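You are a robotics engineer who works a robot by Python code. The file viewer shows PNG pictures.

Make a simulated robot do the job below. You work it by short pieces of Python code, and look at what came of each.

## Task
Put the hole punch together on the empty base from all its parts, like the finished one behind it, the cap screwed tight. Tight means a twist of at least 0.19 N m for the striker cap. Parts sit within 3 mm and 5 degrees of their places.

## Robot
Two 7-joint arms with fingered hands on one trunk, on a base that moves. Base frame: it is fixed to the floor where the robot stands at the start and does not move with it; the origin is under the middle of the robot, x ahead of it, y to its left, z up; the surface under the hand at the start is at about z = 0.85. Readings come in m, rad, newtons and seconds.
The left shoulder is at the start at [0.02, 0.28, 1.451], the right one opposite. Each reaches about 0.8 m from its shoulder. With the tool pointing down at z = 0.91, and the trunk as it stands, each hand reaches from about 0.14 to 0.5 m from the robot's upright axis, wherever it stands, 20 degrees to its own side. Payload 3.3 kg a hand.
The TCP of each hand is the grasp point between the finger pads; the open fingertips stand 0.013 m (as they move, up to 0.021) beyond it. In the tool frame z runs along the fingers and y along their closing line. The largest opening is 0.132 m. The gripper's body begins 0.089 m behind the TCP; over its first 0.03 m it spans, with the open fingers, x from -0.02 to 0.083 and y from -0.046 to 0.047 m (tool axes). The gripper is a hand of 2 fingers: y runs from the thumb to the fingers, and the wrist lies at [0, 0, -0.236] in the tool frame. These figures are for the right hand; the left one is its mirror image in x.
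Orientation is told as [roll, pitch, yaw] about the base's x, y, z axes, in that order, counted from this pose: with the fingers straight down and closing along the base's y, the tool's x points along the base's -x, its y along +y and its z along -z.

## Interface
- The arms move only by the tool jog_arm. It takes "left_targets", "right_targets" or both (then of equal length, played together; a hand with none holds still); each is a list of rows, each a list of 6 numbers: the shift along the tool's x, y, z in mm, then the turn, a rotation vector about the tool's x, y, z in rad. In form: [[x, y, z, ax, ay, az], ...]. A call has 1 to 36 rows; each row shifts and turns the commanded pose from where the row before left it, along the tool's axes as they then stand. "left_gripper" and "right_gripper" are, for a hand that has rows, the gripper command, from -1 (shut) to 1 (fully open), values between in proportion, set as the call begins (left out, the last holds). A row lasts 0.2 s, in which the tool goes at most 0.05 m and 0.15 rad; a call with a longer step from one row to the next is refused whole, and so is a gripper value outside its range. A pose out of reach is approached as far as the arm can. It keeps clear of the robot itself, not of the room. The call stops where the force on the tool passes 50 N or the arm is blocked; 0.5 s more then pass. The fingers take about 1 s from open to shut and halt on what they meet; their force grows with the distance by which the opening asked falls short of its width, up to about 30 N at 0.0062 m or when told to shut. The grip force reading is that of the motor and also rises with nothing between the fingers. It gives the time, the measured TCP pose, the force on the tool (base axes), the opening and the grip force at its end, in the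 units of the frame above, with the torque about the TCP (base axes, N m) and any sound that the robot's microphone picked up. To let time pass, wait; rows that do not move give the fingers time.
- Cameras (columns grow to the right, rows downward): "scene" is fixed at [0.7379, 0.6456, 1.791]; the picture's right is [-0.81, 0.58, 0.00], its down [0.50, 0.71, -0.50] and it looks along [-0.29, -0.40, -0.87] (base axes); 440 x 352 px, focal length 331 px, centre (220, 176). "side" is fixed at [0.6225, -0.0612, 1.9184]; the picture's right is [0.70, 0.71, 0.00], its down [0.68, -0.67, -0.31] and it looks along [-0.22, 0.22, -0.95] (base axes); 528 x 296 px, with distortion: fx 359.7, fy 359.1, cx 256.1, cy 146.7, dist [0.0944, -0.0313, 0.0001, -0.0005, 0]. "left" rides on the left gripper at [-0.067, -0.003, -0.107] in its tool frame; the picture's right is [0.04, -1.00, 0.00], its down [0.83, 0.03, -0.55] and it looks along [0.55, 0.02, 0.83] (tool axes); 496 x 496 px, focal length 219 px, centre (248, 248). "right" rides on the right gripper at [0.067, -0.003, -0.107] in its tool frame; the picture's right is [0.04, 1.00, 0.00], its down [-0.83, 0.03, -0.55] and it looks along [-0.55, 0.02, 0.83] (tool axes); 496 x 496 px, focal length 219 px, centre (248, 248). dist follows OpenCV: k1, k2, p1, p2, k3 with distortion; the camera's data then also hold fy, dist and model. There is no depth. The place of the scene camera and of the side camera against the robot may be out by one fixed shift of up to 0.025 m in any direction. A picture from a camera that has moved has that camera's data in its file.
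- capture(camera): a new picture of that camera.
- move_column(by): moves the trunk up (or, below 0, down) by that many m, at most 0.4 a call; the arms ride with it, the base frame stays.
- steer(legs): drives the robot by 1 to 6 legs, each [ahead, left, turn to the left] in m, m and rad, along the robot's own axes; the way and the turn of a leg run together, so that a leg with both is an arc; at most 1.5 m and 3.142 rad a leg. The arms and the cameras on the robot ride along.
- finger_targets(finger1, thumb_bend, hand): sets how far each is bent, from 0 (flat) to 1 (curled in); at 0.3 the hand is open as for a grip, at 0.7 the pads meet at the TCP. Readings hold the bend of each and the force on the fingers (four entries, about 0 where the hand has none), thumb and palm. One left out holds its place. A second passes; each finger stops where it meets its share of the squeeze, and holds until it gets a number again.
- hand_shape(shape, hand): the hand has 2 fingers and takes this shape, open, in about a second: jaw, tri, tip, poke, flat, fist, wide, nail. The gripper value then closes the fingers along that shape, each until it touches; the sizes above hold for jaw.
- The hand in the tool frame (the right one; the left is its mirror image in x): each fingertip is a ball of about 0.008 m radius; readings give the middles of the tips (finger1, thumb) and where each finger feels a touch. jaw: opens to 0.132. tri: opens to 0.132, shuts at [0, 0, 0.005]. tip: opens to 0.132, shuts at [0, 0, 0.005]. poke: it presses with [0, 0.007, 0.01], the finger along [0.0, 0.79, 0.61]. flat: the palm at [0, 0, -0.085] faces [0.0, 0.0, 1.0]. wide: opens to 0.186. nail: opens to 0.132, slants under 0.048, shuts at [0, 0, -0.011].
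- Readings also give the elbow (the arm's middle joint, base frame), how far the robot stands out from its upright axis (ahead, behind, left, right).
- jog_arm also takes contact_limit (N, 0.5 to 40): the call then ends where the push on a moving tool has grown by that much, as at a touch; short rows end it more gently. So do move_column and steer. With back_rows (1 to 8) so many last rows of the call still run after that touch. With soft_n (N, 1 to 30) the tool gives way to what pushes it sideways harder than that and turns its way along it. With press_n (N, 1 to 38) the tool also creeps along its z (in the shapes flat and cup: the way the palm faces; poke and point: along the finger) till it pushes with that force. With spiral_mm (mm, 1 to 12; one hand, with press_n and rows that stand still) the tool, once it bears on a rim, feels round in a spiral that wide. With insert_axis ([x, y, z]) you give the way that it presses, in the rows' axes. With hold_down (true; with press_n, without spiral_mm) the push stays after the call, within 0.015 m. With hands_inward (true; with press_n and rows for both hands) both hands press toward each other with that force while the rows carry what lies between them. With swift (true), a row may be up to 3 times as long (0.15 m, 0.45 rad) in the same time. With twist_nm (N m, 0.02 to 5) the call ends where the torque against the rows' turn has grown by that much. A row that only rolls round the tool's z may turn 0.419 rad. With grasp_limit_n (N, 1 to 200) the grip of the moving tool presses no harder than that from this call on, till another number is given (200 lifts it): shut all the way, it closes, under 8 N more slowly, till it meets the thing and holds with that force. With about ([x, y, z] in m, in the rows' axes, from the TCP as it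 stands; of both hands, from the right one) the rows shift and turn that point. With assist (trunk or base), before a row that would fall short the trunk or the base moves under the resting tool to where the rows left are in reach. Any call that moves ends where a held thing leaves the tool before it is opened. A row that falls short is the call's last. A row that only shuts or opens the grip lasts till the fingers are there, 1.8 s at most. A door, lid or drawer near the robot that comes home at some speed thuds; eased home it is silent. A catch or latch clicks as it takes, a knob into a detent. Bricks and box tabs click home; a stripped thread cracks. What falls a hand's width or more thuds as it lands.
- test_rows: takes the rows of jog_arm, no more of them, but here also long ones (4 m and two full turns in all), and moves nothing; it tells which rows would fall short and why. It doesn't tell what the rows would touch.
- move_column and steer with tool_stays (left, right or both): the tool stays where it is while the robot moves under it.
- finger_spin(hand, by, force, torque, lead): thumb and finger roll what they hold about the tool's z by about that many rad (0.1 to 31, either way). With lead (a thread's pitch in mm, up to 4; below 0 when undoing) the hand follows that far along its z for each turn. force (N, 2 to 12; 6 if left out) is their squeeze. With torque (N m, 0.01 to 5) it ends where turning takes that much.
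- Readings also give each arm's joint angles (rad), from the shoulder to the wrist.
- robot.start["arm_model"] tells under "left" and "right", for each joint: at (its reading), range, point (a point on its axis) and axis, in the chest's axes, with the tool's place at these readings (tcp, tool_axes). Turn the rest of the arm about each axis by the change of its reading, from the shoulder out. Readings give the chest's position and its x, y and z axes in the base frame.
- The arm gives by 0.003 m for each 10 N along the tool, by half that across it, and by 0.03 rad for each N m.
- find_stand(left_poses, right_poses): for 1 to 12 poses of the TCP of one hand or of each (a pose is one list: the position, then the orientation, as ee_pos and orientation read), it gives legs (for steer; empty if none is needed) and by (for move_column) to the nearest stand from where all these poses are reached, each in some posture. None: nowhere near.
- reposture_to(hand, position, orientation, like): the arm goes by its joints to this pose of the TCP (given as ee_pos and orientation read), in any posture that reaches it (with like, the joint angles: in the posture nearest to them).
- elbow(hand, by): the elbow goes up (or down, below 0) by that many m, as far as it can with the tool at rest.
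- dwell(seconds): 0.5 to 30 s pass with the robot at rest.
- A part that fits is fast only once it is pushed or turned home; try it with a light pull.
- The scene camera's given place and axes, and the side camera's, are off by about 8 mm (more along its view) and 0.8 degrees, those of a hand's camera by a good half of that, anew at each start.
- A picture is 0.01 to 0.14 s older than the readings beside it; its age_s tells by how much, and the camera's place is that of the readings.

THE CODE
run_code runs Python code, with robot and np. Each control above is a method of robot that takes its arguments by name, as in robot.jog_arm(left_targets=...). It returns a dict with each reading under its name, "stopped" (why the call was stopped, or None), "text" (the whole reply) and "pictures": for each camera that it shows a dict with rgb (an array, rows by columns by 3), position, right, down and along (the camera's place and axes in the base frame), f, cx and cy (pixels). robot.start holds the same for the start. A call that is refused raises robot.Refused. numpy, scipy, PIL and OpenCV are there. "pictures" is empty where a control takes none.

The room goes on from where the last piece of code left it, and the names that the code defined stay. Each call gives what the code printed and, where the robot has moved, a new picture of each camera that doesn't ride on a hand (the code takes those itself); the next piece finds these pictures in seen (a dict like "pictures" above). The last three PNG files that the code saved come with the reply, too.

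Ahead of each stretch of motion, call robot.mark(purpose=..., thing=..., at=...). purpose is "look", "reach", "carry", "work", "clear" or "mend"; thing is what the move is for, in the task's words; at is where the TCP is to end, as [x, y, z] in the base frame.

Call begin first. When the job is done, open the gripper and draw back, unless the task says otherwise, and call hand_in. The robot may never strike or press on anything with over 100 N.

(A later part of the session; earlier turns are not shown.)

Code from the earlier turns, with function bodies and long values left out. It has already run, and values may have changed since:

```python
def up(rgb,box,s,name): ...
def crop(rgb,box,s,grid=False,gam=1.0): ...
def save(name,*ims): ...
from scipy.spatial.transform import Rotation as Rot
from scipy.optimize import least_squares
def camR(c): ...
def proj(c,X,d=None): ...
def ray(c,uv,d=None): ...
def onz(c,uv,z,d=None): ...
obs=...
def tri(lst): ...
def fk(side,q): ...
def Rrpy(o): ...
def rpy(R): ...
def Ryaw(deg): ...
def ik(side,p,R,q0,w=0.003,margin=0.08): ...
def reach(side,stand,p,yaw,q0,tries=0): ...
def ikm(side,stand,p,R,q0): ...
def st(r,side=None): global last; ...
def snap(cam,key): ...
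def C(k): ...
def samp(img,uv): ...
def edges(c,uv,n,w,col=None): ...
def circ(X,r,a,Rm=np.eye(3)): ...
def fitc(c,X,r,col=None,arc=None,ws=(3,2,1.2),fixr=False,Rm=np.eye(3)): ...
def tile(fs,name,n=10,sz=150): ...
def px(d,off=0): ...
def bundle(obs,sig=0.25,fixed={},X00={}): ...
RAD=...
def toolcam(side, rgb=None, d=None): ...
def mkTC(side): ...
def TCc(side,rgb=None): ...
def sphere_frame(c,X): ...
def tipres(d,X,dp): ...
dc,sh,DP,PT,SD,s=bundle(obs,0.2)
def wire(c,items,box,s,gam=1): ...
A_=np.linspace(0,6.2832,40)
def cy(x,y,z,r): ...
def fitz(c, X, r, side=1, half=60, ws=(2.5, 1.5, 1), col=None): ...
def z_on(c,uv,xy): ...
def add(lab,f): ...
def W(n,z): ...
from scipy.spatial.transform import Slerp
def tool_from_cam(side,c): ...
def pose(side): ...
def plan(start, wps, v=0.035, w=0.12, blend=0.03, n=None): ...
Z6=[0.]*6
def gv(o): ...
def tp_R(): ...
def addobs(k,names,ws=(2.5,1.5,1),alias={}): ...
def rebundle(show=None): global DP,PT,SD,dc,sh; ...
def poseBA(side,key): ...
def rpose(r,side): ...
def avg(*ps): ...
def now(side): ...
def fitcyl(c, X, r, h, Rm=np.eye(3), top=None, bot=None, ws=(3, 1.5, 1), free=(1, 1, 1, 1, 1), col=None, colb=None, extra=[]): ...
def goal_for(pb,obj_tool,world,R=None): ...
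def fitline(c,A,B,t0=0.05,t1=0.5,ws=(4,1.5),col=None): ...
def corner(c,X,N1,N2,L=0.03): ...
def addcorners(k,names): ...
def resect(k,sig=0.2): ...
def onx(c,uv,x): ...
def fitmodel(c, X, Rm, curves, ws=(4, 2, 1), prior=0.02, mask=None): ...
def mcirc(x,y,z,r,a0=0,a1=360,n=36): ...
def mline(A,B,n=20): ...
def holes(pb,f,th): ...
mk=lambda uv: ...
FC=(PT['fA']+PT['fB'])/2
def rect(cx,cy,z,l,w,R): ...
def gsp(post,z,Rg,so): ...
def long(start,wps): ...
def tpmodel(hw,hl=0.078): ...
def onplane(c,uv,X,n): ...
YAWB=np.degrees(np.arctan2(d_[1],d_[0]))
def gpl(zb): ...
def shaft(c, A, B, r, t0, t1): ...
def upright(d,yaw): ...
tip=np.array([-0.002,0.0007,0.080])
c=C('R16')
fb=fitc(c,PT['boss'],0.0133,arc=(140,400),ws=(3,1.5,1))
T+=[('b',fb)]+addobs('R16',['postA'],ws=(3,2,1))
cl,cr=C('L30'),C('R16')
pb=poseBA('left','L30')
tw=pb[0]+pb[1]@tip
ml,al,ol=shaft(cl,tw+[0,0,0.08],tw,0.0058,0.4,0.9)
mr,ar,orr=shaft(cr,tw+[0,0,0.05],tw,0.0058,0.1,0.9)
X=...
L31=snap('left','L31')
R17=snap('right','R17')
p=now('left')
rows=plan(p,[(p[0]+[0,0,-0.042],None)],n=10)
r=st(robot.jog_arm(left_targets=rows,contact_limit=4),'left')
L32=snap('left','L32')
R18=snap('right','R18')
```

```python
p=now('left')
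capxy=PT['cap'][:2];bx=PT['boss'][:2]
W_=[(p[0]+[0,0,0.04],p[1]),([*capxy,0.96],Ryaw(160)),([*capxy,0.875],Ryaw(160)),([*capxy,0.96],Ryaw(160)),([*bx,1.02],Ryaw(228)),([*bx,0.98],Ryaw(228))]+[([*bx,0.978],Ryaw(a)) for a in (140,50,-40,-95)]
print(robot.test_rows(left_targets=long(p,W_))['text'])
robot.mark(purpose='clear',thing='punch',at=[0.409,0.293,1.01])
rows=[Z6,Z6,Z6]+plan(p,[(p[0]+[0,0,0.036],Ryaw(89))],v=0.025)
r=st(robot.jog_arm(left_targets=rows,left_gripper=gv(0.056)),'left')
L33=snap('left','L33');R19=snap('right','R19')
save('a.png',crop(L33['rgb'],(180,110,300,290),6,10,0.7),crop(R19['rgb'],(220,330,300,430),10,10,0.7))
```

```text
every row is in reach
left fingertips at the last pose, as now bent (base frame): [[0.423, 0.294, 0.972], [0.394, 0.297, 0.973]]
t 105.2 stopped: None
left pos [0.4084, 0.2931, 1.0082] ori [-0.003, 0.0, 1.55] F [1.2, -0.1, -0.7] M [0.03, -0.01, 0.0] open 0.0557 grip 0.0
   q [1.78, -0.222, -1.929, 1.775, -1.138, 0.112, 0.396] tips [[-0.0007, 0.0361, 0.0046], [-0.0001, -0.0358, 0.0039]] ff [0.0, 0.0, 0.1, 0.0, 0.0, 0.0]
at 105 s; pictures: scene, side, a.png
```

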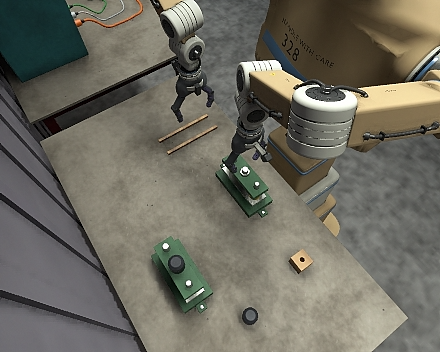

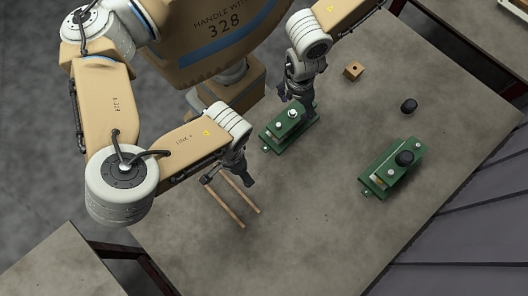

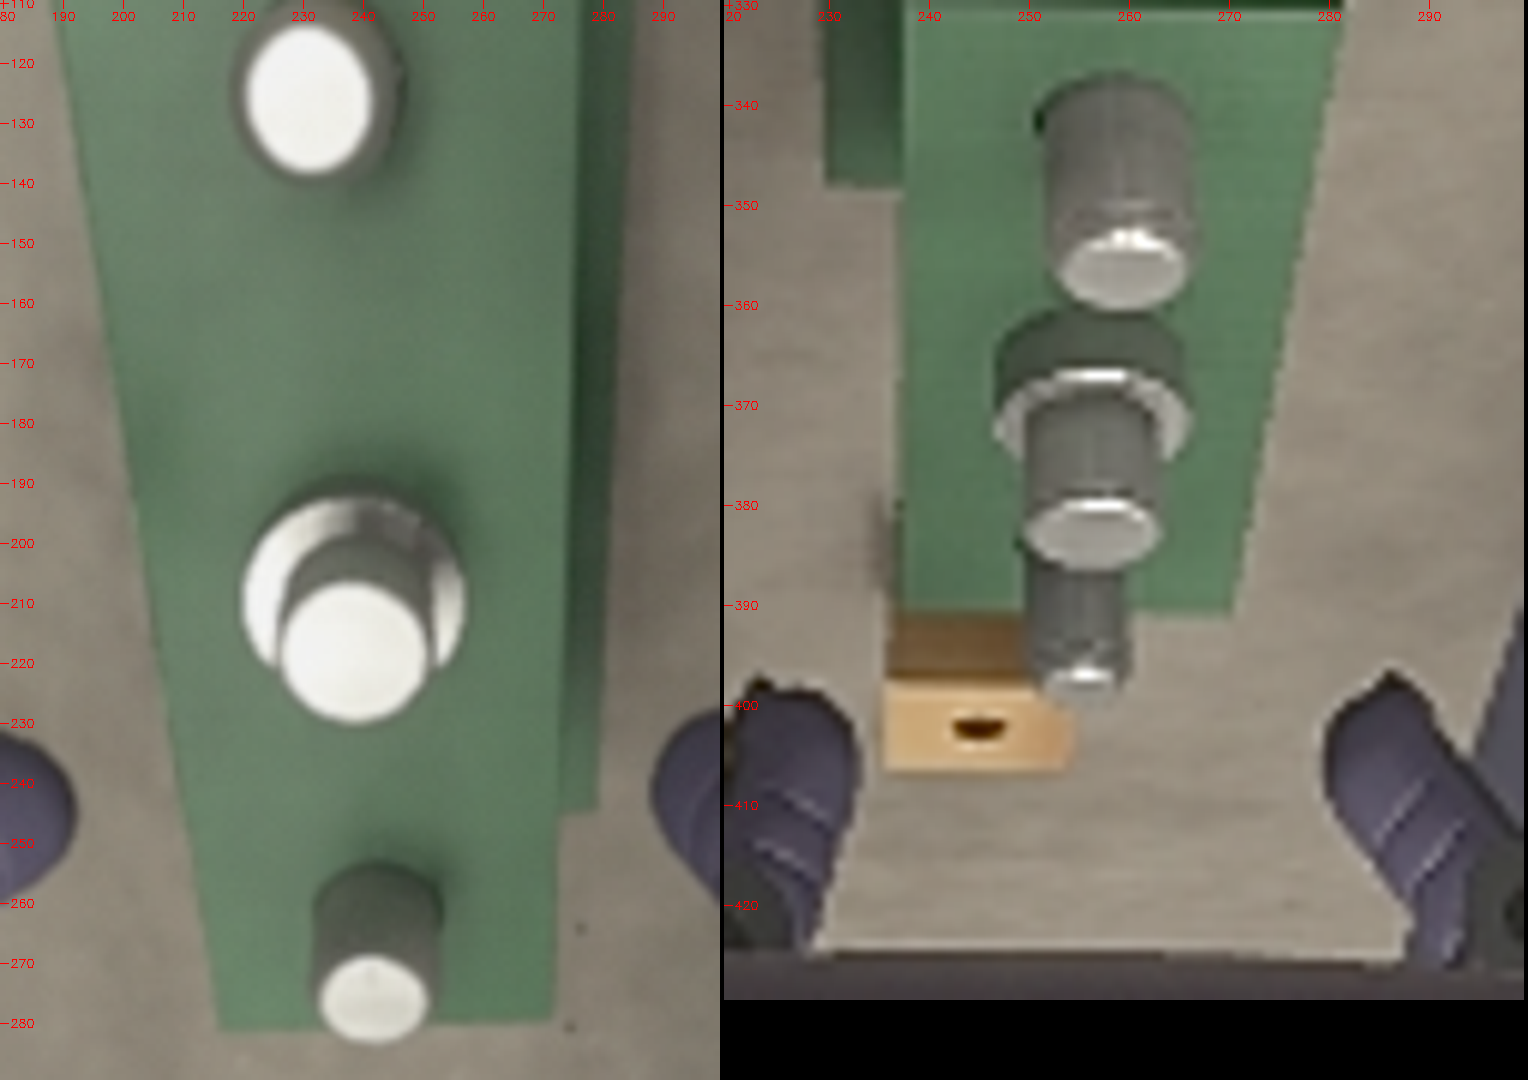

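```python
PT['head']=np.array([*PT['boss'][:2],0.975]);RAD['head']=0.0083
T=addobs('L33',['postA','postB','head'],ws=(4,2,1))+addobs('R19',['postA','head'],ws=(3,1.5,1))
fb=fitc(C('L33'),PT['boss'],0.0133,arc=(-30,210),ws=(4,2,1));obs['L33']['boss']=tuple(fb['uv'])
rebundle(['postA','postB','boss','head'])
def capwire(X,h=0.034,r=0.019,rt=0.0135,hc=0.005): return [circ(X,rt,A_),circ(X-[0,0,hc],r,A_),circ(X-[0,0,h],r,A_)]
X=np.array([*PT['cap'][:2],0.885])
save('a.png',wire(C('L19'),capwire(X),(330,115,430,205),8,0.45),wire(C('L25'),capwire(X),(410,105,496,175),8,0.45))
save('b.png',wire(C('R6'),capwire(X),(430,290,485,335),12,0.5),wire(C('L2'),capwire(np.array([*FC[:2],0.987])),(420,55,496,125),10,0.5),wire(C('R2'),capwire(np.array([*FC[:2],0.987])),(280,280,320,320),14,0.5))
```

```text
L33 postA [0.3299 0.7775 0.    ] 14.6
L33 postB [0.1313 0.4185 0.    ] 11.4
L33 head [0.6026 0.5307 0.    ] 16.5
R19 postA [-0.329  -0.8572  0.    ] 15.5
R19 head [ 0.2174 -2.6708  0.    ] 17.6
L [ 0.0043 -0.0042  0.0044  0.0039  0.0035  0.0008] R [-0.0002 -0.0018 -0.0036  0.0053 -0.0078  0.0029] rms 0.7323820448606426 tips [ 0.3 -0.7  1.9 -0.6 -0.4  0.2  0.2  1. ]
postA [0.4053 0.2406 0.9702] [0.0002 0.0002 0.0006]
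postB [0.4074 0.3505 0.9699] [0.0002 0.0002 0.0006]
boss [0.4069 0.2957 0.9603] [0.0002 0.0003 0.0007]
head [0.4072 0.2957 0.9743] [0.0003 0.0003 0.0007]
at 105 s; pictures: a.png, b.png
```

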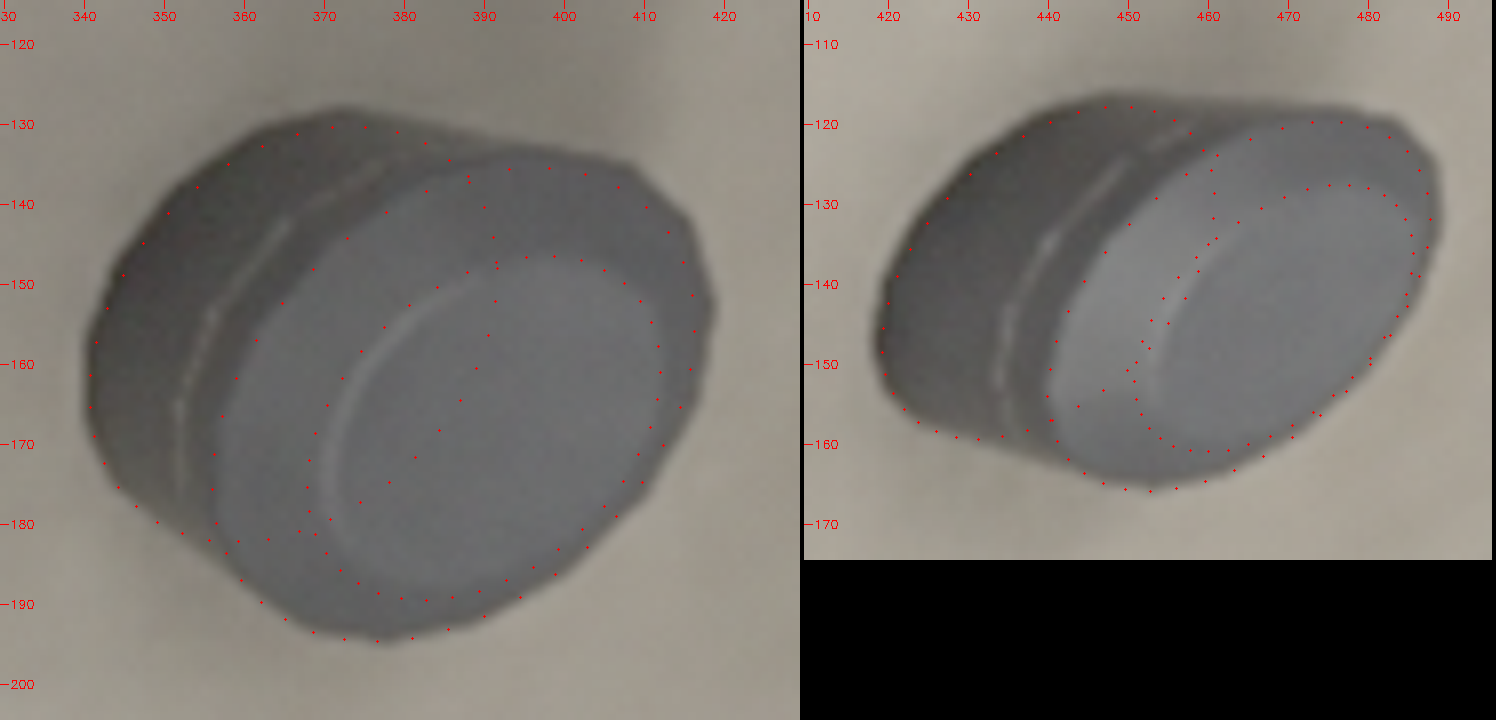

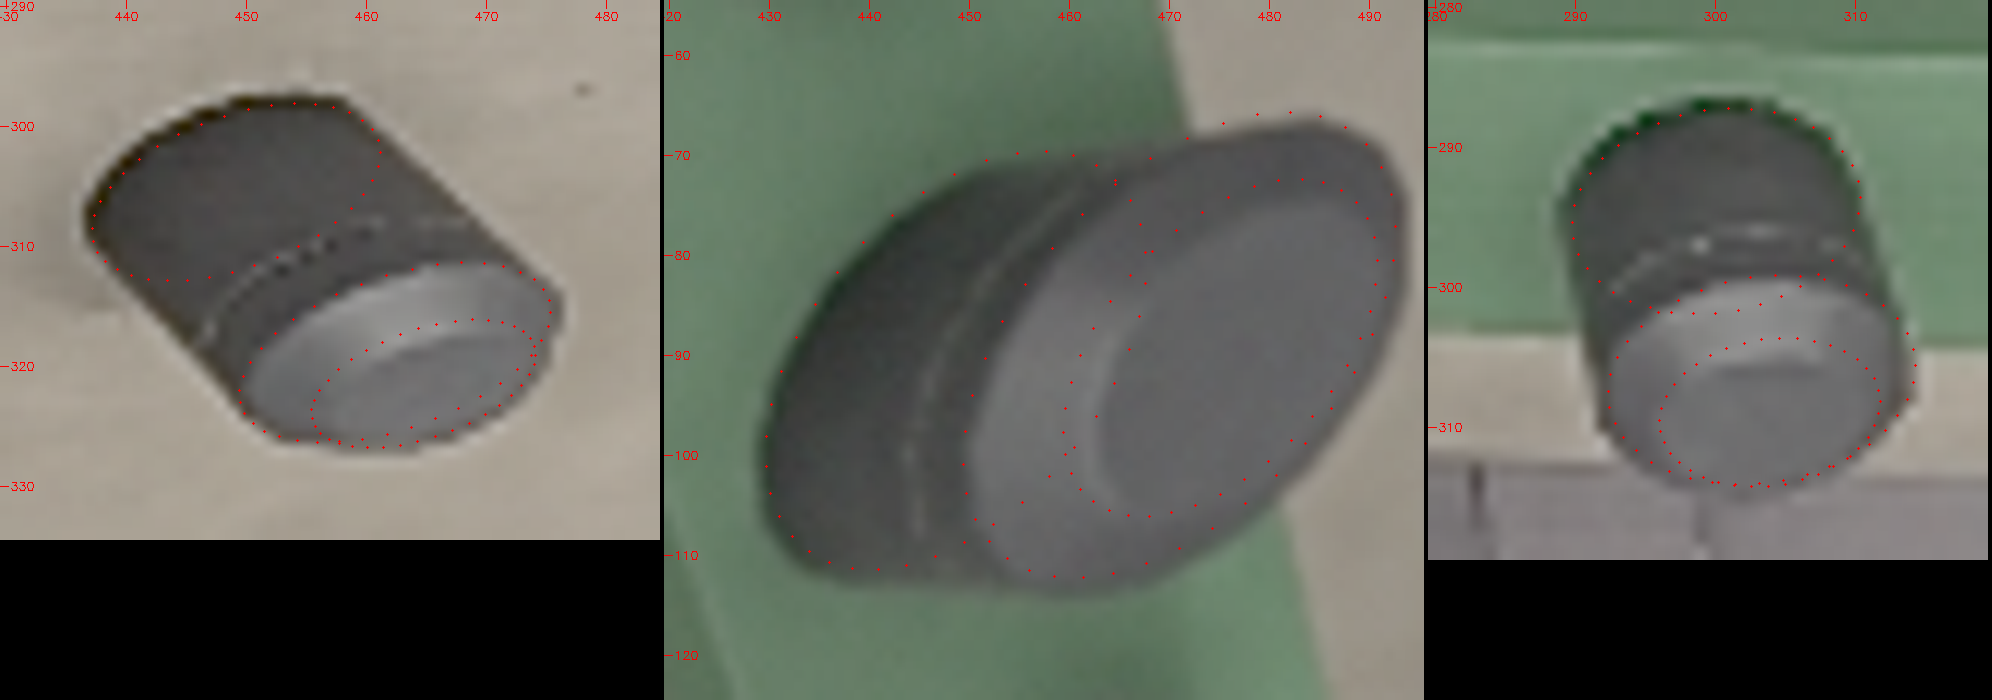

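```python
robot.mark(purpose='reach',thing='striker cap',at=[0.623,0.604,0.874])
pb=poseBA('left','L33');CAP=np.array([0.6229,0.6040,0.886])
rows=plan(pb,[([0.46,0.37,1.012],Ryaw(108)),([*CAP[:2],0.965],Ryaw(160)),([*CAP[:2],0.925],Ryaw(160))],v=0.04,w=0.13)
tr=robot.test_rows(left_targets=rows)['text'];print(len(rows),tr);assert tr.startswith('every')
r=st(robot.jog_arm(left_targets=rows),'left')
L34=snap('left','L34')
pb=now('left');c=TCc('left',L34['rgb']);X=pb[1].T@(CAP-pb[0]);print(X)
def capfit(c,X,free=(1,1,0,0,0),ws=(4,2,1),top=[-100,100],bot=[100,260]):
    return fitcyl(c,X+np.array([0,0,0.006]),0.0193,0.030,top=top,bot=bot,free=free,ws=ws)
f=capfit(c,X);print(f['X'],f['bot'],f['rms'])
save('a.png',crop(L34['rgb'],(0,0,496,496),2,50),wire(c,[f['pts']],(190,150,300,270),8,0.5))
```

```text
13 every row is in reach
left fingertips at the last pose, as now bent (base frame): [[0.61, 0.569, 0.922], [0.635, 0.637, 0.923]]
t 109.0 stopped: None
left pos [0.6226, 0.605, 0.9288] ori [-0.003, -0.006, 2.794] F [-0.4, 0.5, -1.4] M [0.01, 0.04, -0.01] open 0.0557 grip 0.0
   q [1.522, 0.367, -2.162, 0.951, -1.03, 0.295, 0.337] tips [[-0.0007, 0.0361, 0.0046], [-0.0001, -0.0358, 0.0039]] ff [0.1, 0.0, 0.0, 0.0, 0.1, 0.0]
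[0.0015 0.0016 0.0416]
[0.0011 0.0021 0.0476] [0.0011 0.0021 0.0776] 0.7282482376659383
at 109 s; pictures: scene, side, a.png
```

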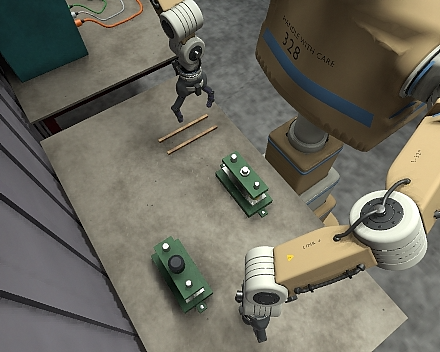

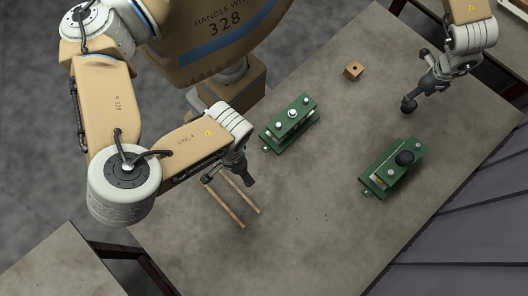

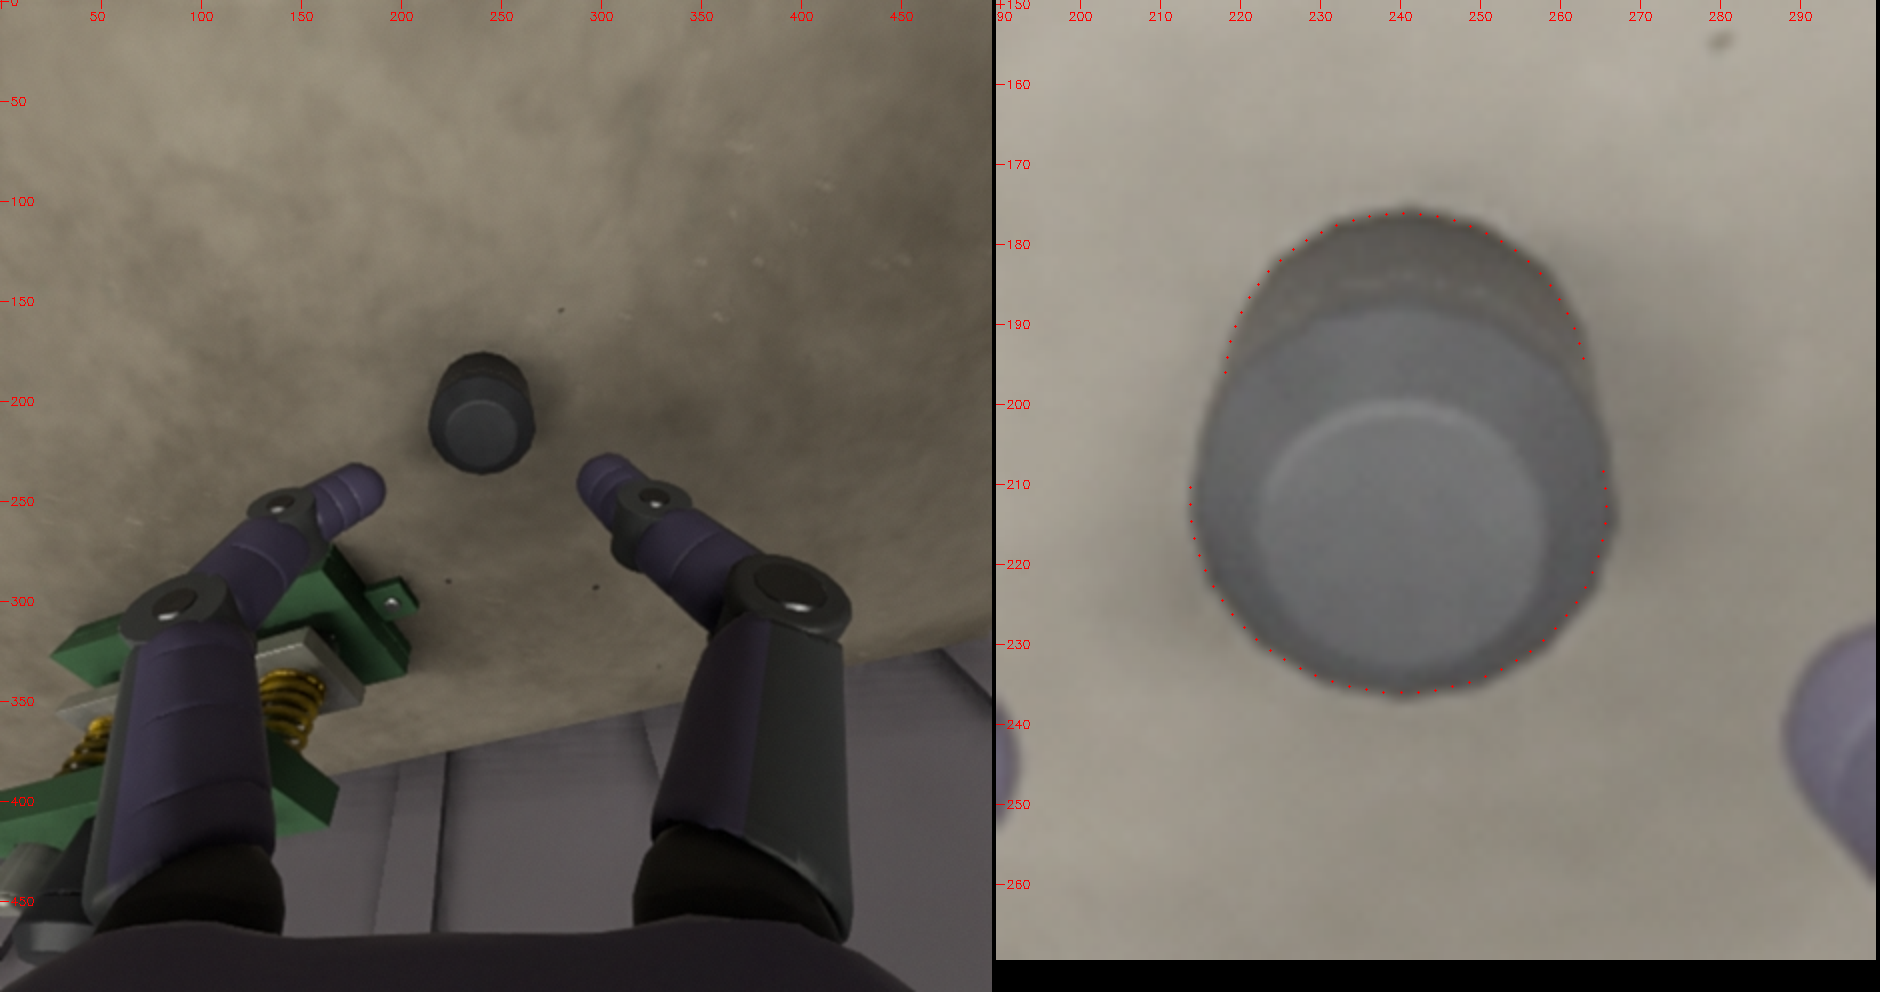

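```python
capw=pb[0]+pb[1]@(f['X']-[0,0,0.006]);print(capw)
Rg=Slerp([0,1],Rot.from_matrix([pb[1],Ryaw(160)]))(0.5).as_matrix()
g=capw-Rg@np.array([0,0.0018,-0.012])
rows=plan(pb,[(g,Rg)],v=0.025)
r=st(robot.jog_arm(left_targets=rows),'left')
L35=snap('left','L35');pb=now('left');c=TCc('left',L35['rgb']);print(pb[0],rpy(pb[1]))
f=capfit(c,np.array([0,0.0018,pb[0][2]-0.886]));print(f['X'],f['bot'],f['rms'])
f3=capfit(c,np.array([0,0.0018,pb[0][2]-0.886]),free=(1,1,1,0,0));print(f3['X'],f3['bot'],f3['rms'])
save('a.png',wire(c,[f['pts']],(170,170,310,310),6,0.5))
```

```text
[0.6224 0.6037 0.886 ]
t 110.6 stopped: None
left pos [0.6247, 0.6035, 0.8758] ori [-0.001, 0.002, 2.793] F [0.5, 0.1, 0.1] M [-0.03, -0.02, 0.03] open 0.0557 grip 0.0
   q [1.377, 0.278, -2.206, 0.73, -0.932, 0.346, 0.288] tips [[-0.0007, 0.0361, 0.0046], [-0.0001, -0.0358, 0.0039]] ff [0.0, 0.0, 0.0, 0.0, 0.1, 0.1]
[0.6241 0.6042 0.8753] [-0.      0.0021  2.7934]
[-0.0008  0.0016 -0.0047] [-0.0008  0.0016  0.0253] 0.7480593390084819
[-0.0022  0.0011 -0.0082] [-0.0022  0.0011  0.0218] 0.24144363373977437
at 111 s; pictures: scene, side, a.png
```

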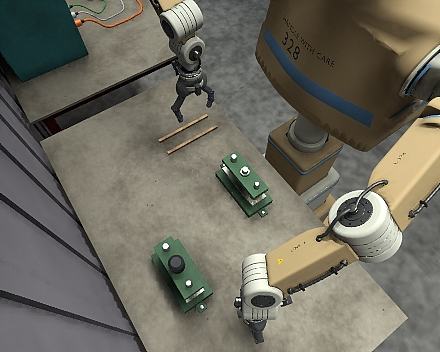

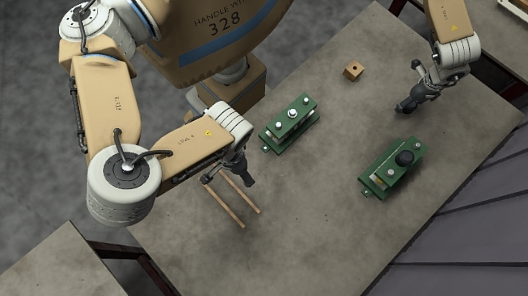

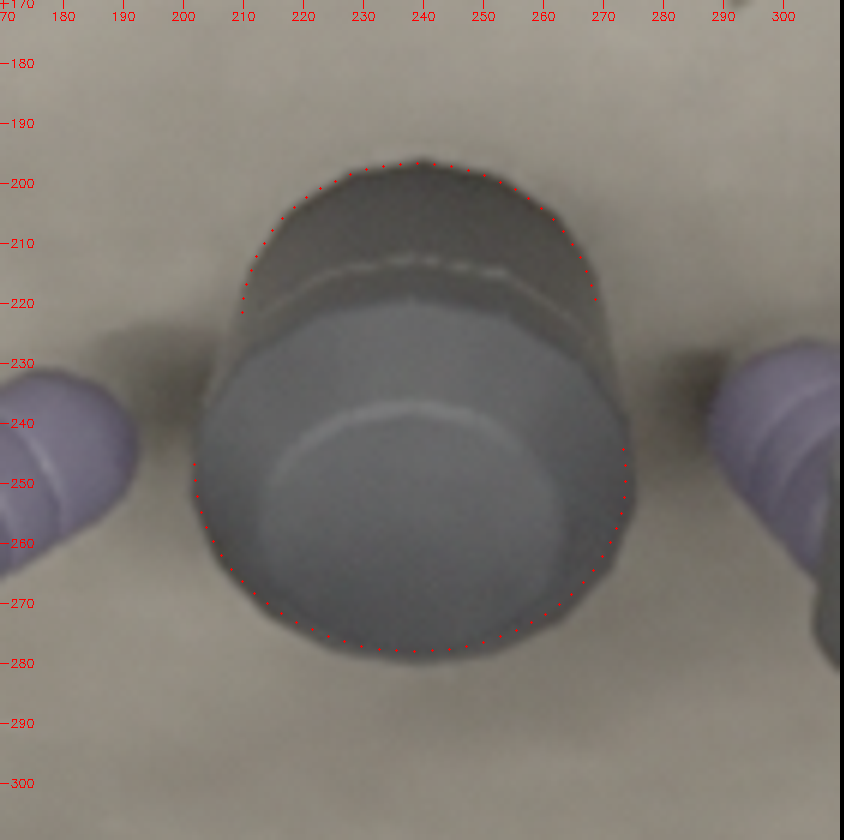

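```python
def capfit(c,X,free=(1,1,0,0,0),ws=(4,2,1),top=[-75,75],bot=[110,250],Rm=np.eye(3)):
    return fitcyl(c,X,0.0199,0.030,Rm=Rm,top=top,bot=bot,free=free,ws=ws)
f=capfit(c,np.array([-0.0005,0.0012,-0.005]),free=(1,1,1,0,0));print(f['X'],f['bot'],f['rms'])
r=st(robot.jog_arm(left_targets=[[-0.4,-0.3,1.0,0,0,0],Z6,Z6,Z6,Z6],left_gripper=-1,grasp_limit_n=22),'left');print(r.get('left_touch'))
L36=snap('left','L36');c=TCc('left',L36['rgb']);print(now('left')[0])
f=capfit(c,f['X']+[0,0,-0.001],free=(1,1,1,0,0));print(f['X'],f['bot'],f['rms'])
f5=capfit(c,f['X'],free=(1,1,1,1,1));print(f5['X'],f5['bot'],f5['Rm'][:,2],f5['rms'])
assert min(r['left_finger forces'][0],r['left_finger forces'][4])>12
robot.mark(purpose='carry',thing='striker cap',at=[0.407,0.296,0.98])
p=now('left');Rg=Ryaw(226);gp=np.array([*PT['boss'][:2],0.985])-Rg@f['bot']
rows=plan(p,[([0.612,0.588,0.95],Ryaw(165)),([0.45,0.36,1.028],Ryaw(215)),(gp,Rg)],v=0.04,w=0.13,blend=0.04)
tr=robot.test_rows(left_targets=rows)['text'];print(len(rows),gp,tr);assert tr.startswith('every')
r=st(robot.jog_arm(left_targets=rows),'left');print(r.get('left_touch'))
L37=snap('left','L37');R20=snap('right','R20');c=TCc('left',L37['rgb'])
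f=capfit(c,f['X'],free=(1,1,1,0,0));print(f['X'],f['bot'],f['rms'])
f5=capfit(c,f['X'],free=(1,1,1,1,1));print(f5['X'],f5['bot'],f5['Rm'][:,2],f5['rms'])
save('a.png',crop(L37['rgb'],(0,0,496,496),2,50),wire(c,[f['pts']],(170,170,310,310),6,0.5))
save('b.png',crop(R20['rgb'],(220,330,300,430),10,10,0.7))
```

```text
[-0.0006  0.0012 -0.0057] [-0.0006  0.0012  0.0243] 0.23498003333415118
t 112.6 stopped: None
left pos [0.6235, 0.6046, 0.8738] ori [0.001, 0.002, 2.793] F [-1.4, -0.2, -0.7] M [0.03, -0.02, -0.01] open 0.0346 grip 22.1
   q [1.372, 0.279, -2.204, 0.733, -0.929, 0.34, 0.288] tips [[0.0002, 0.0242, 0.0052], [0.0001, -0.0233, 0.0038]] ff [20.1, 0.0, 0.0, 0.0, 20.0, 0.1]
[[0.0007, 0.0193, 0.0049], [-0.0017, -0.0193, 0.0039]]
[0.6227 0.6053 0.8727]
[-0.0006  0.0011 -0.0084] [-0.0006  0.0011  0.0216] 0.25971558390396254
[-0.0031  0.0011 -0.0097] [-0.0006  0.001   0.0202] [ 0.0816 -0.001   0.9967] 0.2210138707481677
14 [0.4065 0.2969 1.0066] every row is in reach
left fingertips at the last pose, as now bent (base frame): [[0.424, 0.278, 1.001], [0.389, 0.312, 1.002]]
t 115.9 stopped: None
left pos [0.4048, 0.293, 1.009] ori [-0.002, -0.001, -2.346] F [0.3, 0.6, -2.4] M [0.0, 0.02, -0.02] open 0.0343 grip 22.3
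   q [1.698, -0.201, -1.84, 1.763, -1.26, 0.063, 2.756] tips [[0.0002, 0.0242, 0.0052], [0.0001, -0.0233, 0.0038]] ff [19.7, 0.0, 0.1, 0.0, 19.8, 0.0]
[[0.0004, 0.02, 0.0043], [-0.0008, -0.0186, 0.0037]]
[-0.0004  0.0014 -0.0082] [-0.0004  0.0014  0.0218] 0.26663547663179155
[-0.0024  0.0015 -0.0092] [-0.0004  0.0013  0.0208] [ 0.0668 -0.0078  0.9977] 0.20325494457378493
at 116 s; pictures: scene, side, a.png, b.png
```

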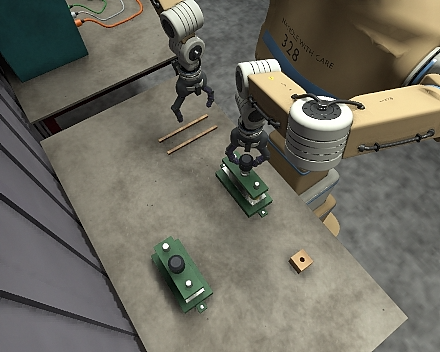

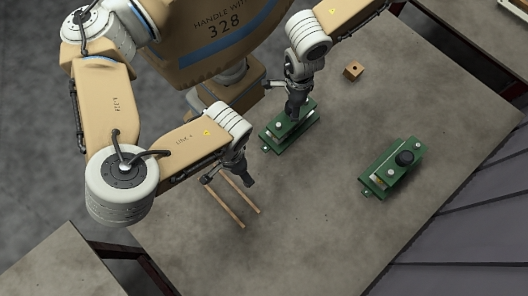

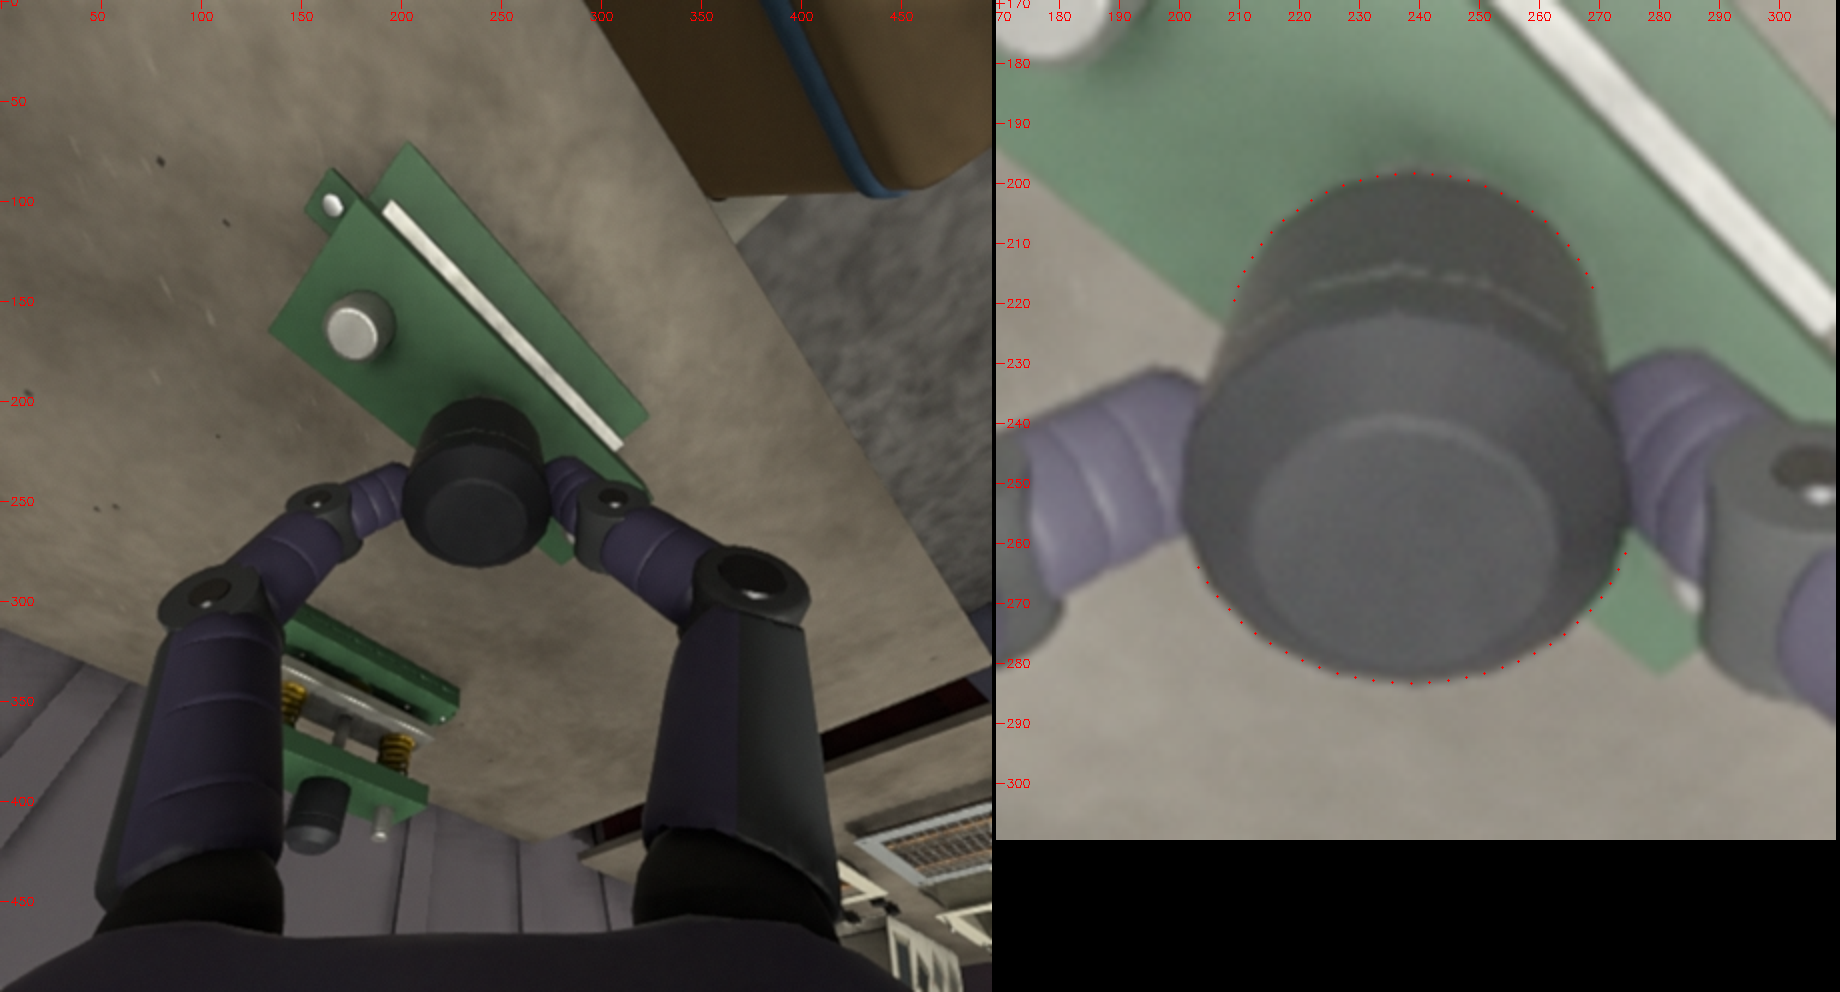

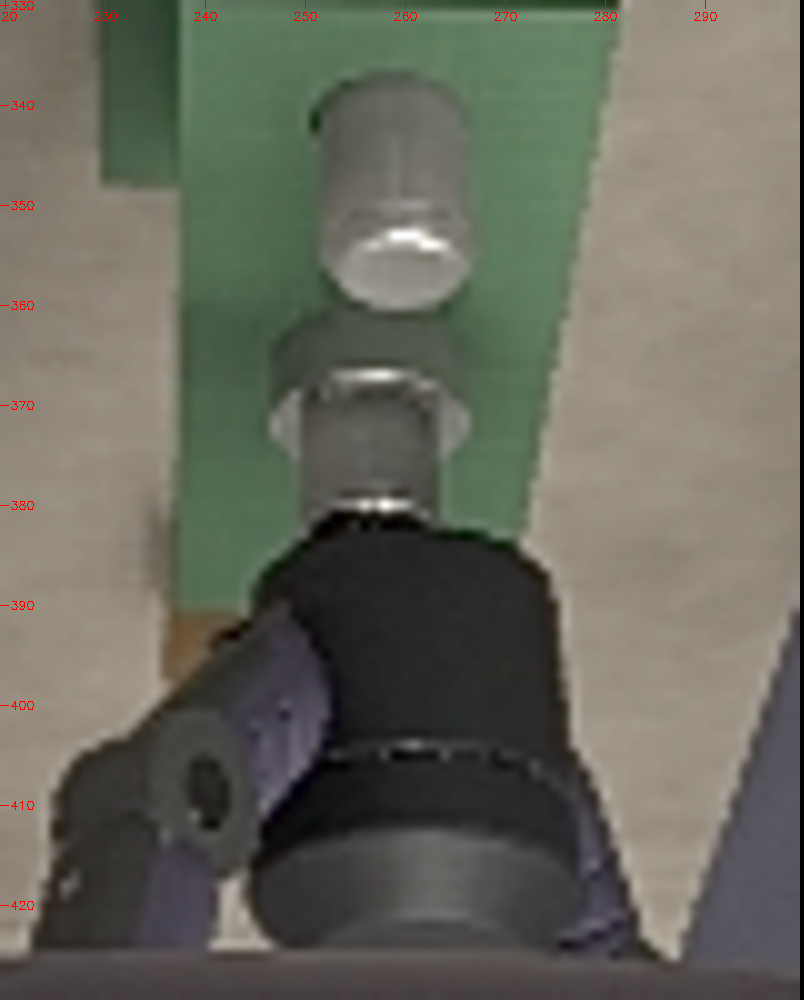

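```python
T=addobs('L37',['postA','scrA'],ws=(5,2.5,1));addcorners('L37',['bNB']);
c=C('L37');print('bNA pred',proj(c,PT['bNB']+PT['bFA']-PT['bFB']))
obs['L37'].pop('bNB');resect('L37');tile(T,'b.png',n=2,sz=200)
pb=poseBA('left','L37');print(pb[0],rpy(pb[1]),'boss in tool',pb[1].T@(PT['boss']-pb[0]))
cb=np.array([0.0,0.0013,0.0228])
Rg=Slerp([0,1],Rot.from_matrix([pb[1],Ryaw(np.degrees(rpy(pb[1])[2]))]))(0.6).as_matrix()
def gc(z): return np.array([*PT['boss'][:2],z])-Rg@cb
rows=plan(pb,[(gc(0.980),Rg)],n=2)+plan((gc(0.980),Rg),[(gc(0.9645),Rg)],n=3)
r=st(robot.jog_arm(left_targets=rows,contact_limit=3),'left')
L38=snap('left','L38');R21=snap('right','R21')
T=addobs('L38',['postA','scrA'],ws=(5,2.5,1));resect('L38')
pb=poseBA('left','L38');print(pb[0],rpy(pb[1]),'boss in tool',pb[1].T@(PT['boss']-pb[0]))
c=TCc('left',L38['rgb']);f=capfit(c,f['X'],free=(1,1,1,0,0));print(f['X'],f['bot'],f['rms'])
addobs('R21',['postA'],ws=(3,1.5,1));resect('R21');cr=C('R21')
cw=pb[0]+pb[1]@cb
save('a.png',crop(L38['rgb'],(110,60,340,310),4,10,0.7),wire(cr,[circ(cw,0.02,A_),circ(cw+[0,0,0.03],0.02,A_)],(220,330,300,430),10,0.6))
```

```text
L37 postA [-0.5637  0.6142  0.    ] 14.7
L37 scrA [-0.8236  0.7744  0.    ] 8.7
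L37 bNB [325.603  207.4893] [ 0.2463 -0.6235]
bNA pred [202.0524  69.7777]
L37 [-0.0007 -0.     -0.     -0.0001 -0.0006 -0.0006] 0.4918451540892741
[0.4036 0.2936 1.0059] [-0.0024  0.0017 -2.3449] boss in tool [0.0037 0.001  0.0456]
t 117.5 stopped: None
left pos [0.407, 0.2972, 0.9903] ori [-0.005, -0.001, -2.344] F [0.3, 0.1, -1.9] M [-0.01, 0.02, 0.02] open 0.0343 grip 21.8
   q [1.658, -0.202, -1.892, 1.737, -1.225, 0.028, 2.73] tips [[0.0002, 0.0242, 0.0052], [0.0001, -0.0233, 0.0038]] ff [19.7, 0.0, 0.1, 0.1, 19.7, 0.1]
L38 postA [-0.3016  1.0176  0.    ] 14.6
L38 scrA [-0.6059  0.4297  0.    ] 7.7
L38 [-0.0012 -0.0008  0.0004 -0.0016  0.0005  0.0003] 0.9936989417818839
[0.4059 0.297  0.9872] [-0.0057  0.0044 -2.3445] boss in tool [-0.0004  0.0018  0.0269]
[-0.0005  0.0015 -0.0083] [-0.0005  0.0015  0.0217] 0.24761426968835462
R21 postA [-0.3963 -0.569   0.    ] 15.9
R21 [-0.0003  0.0002 -0.0001 -0.0002 -0.0002  0.0001] 0.22045683954202733
at 117 s; pictures: scene, side, b.png, a.png
```

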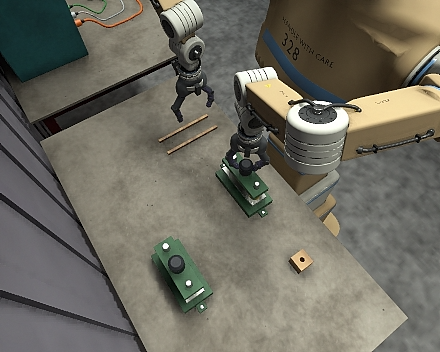

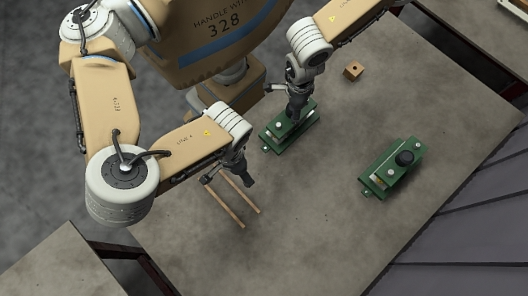

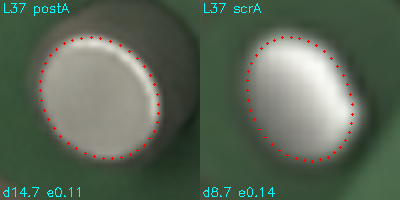

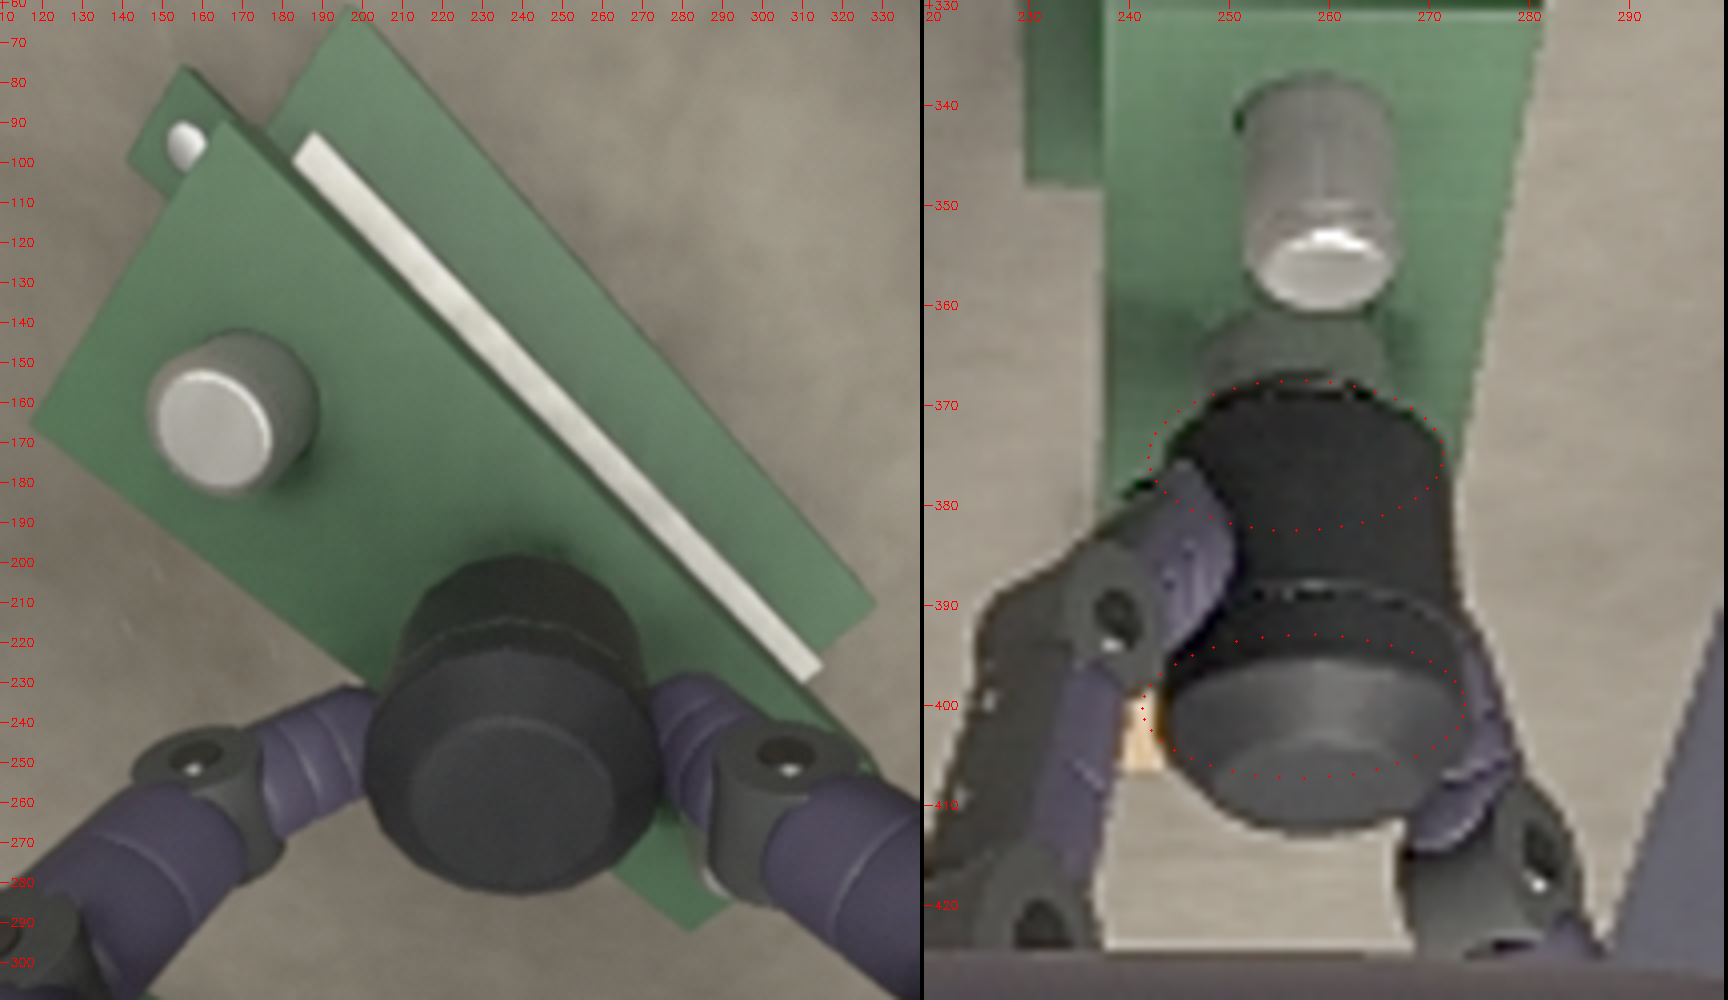

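```python
obs['L38'].pop('scrA');addcorners('L38',['bNB']);resect('L38')
# the top plate's edges as seen earlier (L33) fix its pose; use them to resect L38
Rw0=Ryaw(YAWB)
cur=[mline([-.078,-.024,0],[-.078,.024,0]),mline([.078,-.024,0],[.078,.024,0])]+[mline([-.074,s_*.0268,0],[.074,s_*.0268,0],40) for s_ in (1,-1)]
ft=fitmodel(C('L33'),[*PT['boss'][:2],0.9503],Rw0,cur,ws=(2.5,1.2),prior=0.3);print(ft['X'],rpy(ft['Rm']),ft['rms'])
c=C('L38')
cur2=[mline([.078,-.024,0],[.078,.024,0]),mline([.074,-.0268,0],[.025,-.0268,0],30),mline([.074,.0268,0],[-.02,.0268,0],30),mline([-.078,-.024,0],[-.078,-.012,0],8)]
f2=fitmodel(c,ft['X'],ft['Rm'],cur2,ws=(2.5,1.2),prior=1.0);print(f2['X'],rpy(f2['Rm']),f2['rms'])
cl,cr=C('L38'),C('R21');pb=poseBA('left','L38');a0=np.degrees(rpy(pb[1])[2])
arcs=[(cl,0,[a0-70,a0+70]),(cl,1,[a0+180-70,a0+180+70]),(cl,1,[a0-60,a0+60]),(cr,0,[-125,-10]),(cr,1,[-170,-20]),(cr,1,[170,215]),(cr,1,[-20,15])]
x=np.array([*(pb[0]+pb[1]@cb)*1000,19.5,31.5,0,0])
def cpts(x,k,a):
    Rm=Rot.from_rotvec([x[5]*.01,x[6]*.01,0]).as_matrix();return circ(x[:3]*1e-3+k*x[4]*1e-3*Rm[:,2],x[3]*1e-3,a,Rm)
for w in (3,1.5,1):
    D=[]
    for cc,k,(p_,q_) in arcs:
        a=np.radians(np.linspace(p_,q_,int((q_-p_)/5)));uv=proj(cc,cpts(x,k,a));t=proj(cc,cpts(x,k,a+.01))-uv;n=np.stack([t[:,1],-t[:,0]],1);n/=np.linalg.norm(n,axis=1)[:,None]
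        D.append((cc,k,a,edges(cc,uv,n,w)[0],n))
    s=least_squares(lambda x:np.concatenate([np.sum((proj(cc,cpts(x,k,a))-e)*n,1) for cc,k,a,e,n in D]+[0.1*x[5:]]),x,loss='cauchy',f_scale=0.3);x=s.x
print(x,np.sqrt(np.mean(s.fun**2)),'vs boss',x[:3]-PT['boss']*1000,'in tool',pb[1].T@(x[:3]*1e-3-pb[0]),'boss in tool',pb[1].T@(PT['boss']-pb[0]))
save('a.png',wire(cl,[cpts(x,k,a) for cc,k,a,_,_ in D if cc is cl]+[f2['pts']],(110,60,340,310),4,0.6),wire(cr,[cpts(x,k,a) for cc,k,a,_,_ in D if cc is cr],(220,330,300,430),10,0.6))
```

```text
L38 bNB [330.1767 211.0673] [-0.71  -0.029]
L38 [-0.0007 -0.0002 -0.0007 -0.     -0.0002  0.0001] 0.48798930246430217
[0.4067 0.2951 0.9512] [-0.0013 -0.019   1.5524] 0.34842063671632056
[0.407  0.2958 0.9503] [-0.0022  0.0071  1.55  ] 0.19478785912222638
[405.8629 295.7431 965.7437  19.4476  31.8106   0.9858   0.4835] 0.415036843144775 vs boss [-1.0184  0.0689  5.415 ] in tool [-0.0007  0.0014  0.0226] boss in tool [-0.0001  0.0022  0.028 ]
at 117 s; pictures: a.png
```

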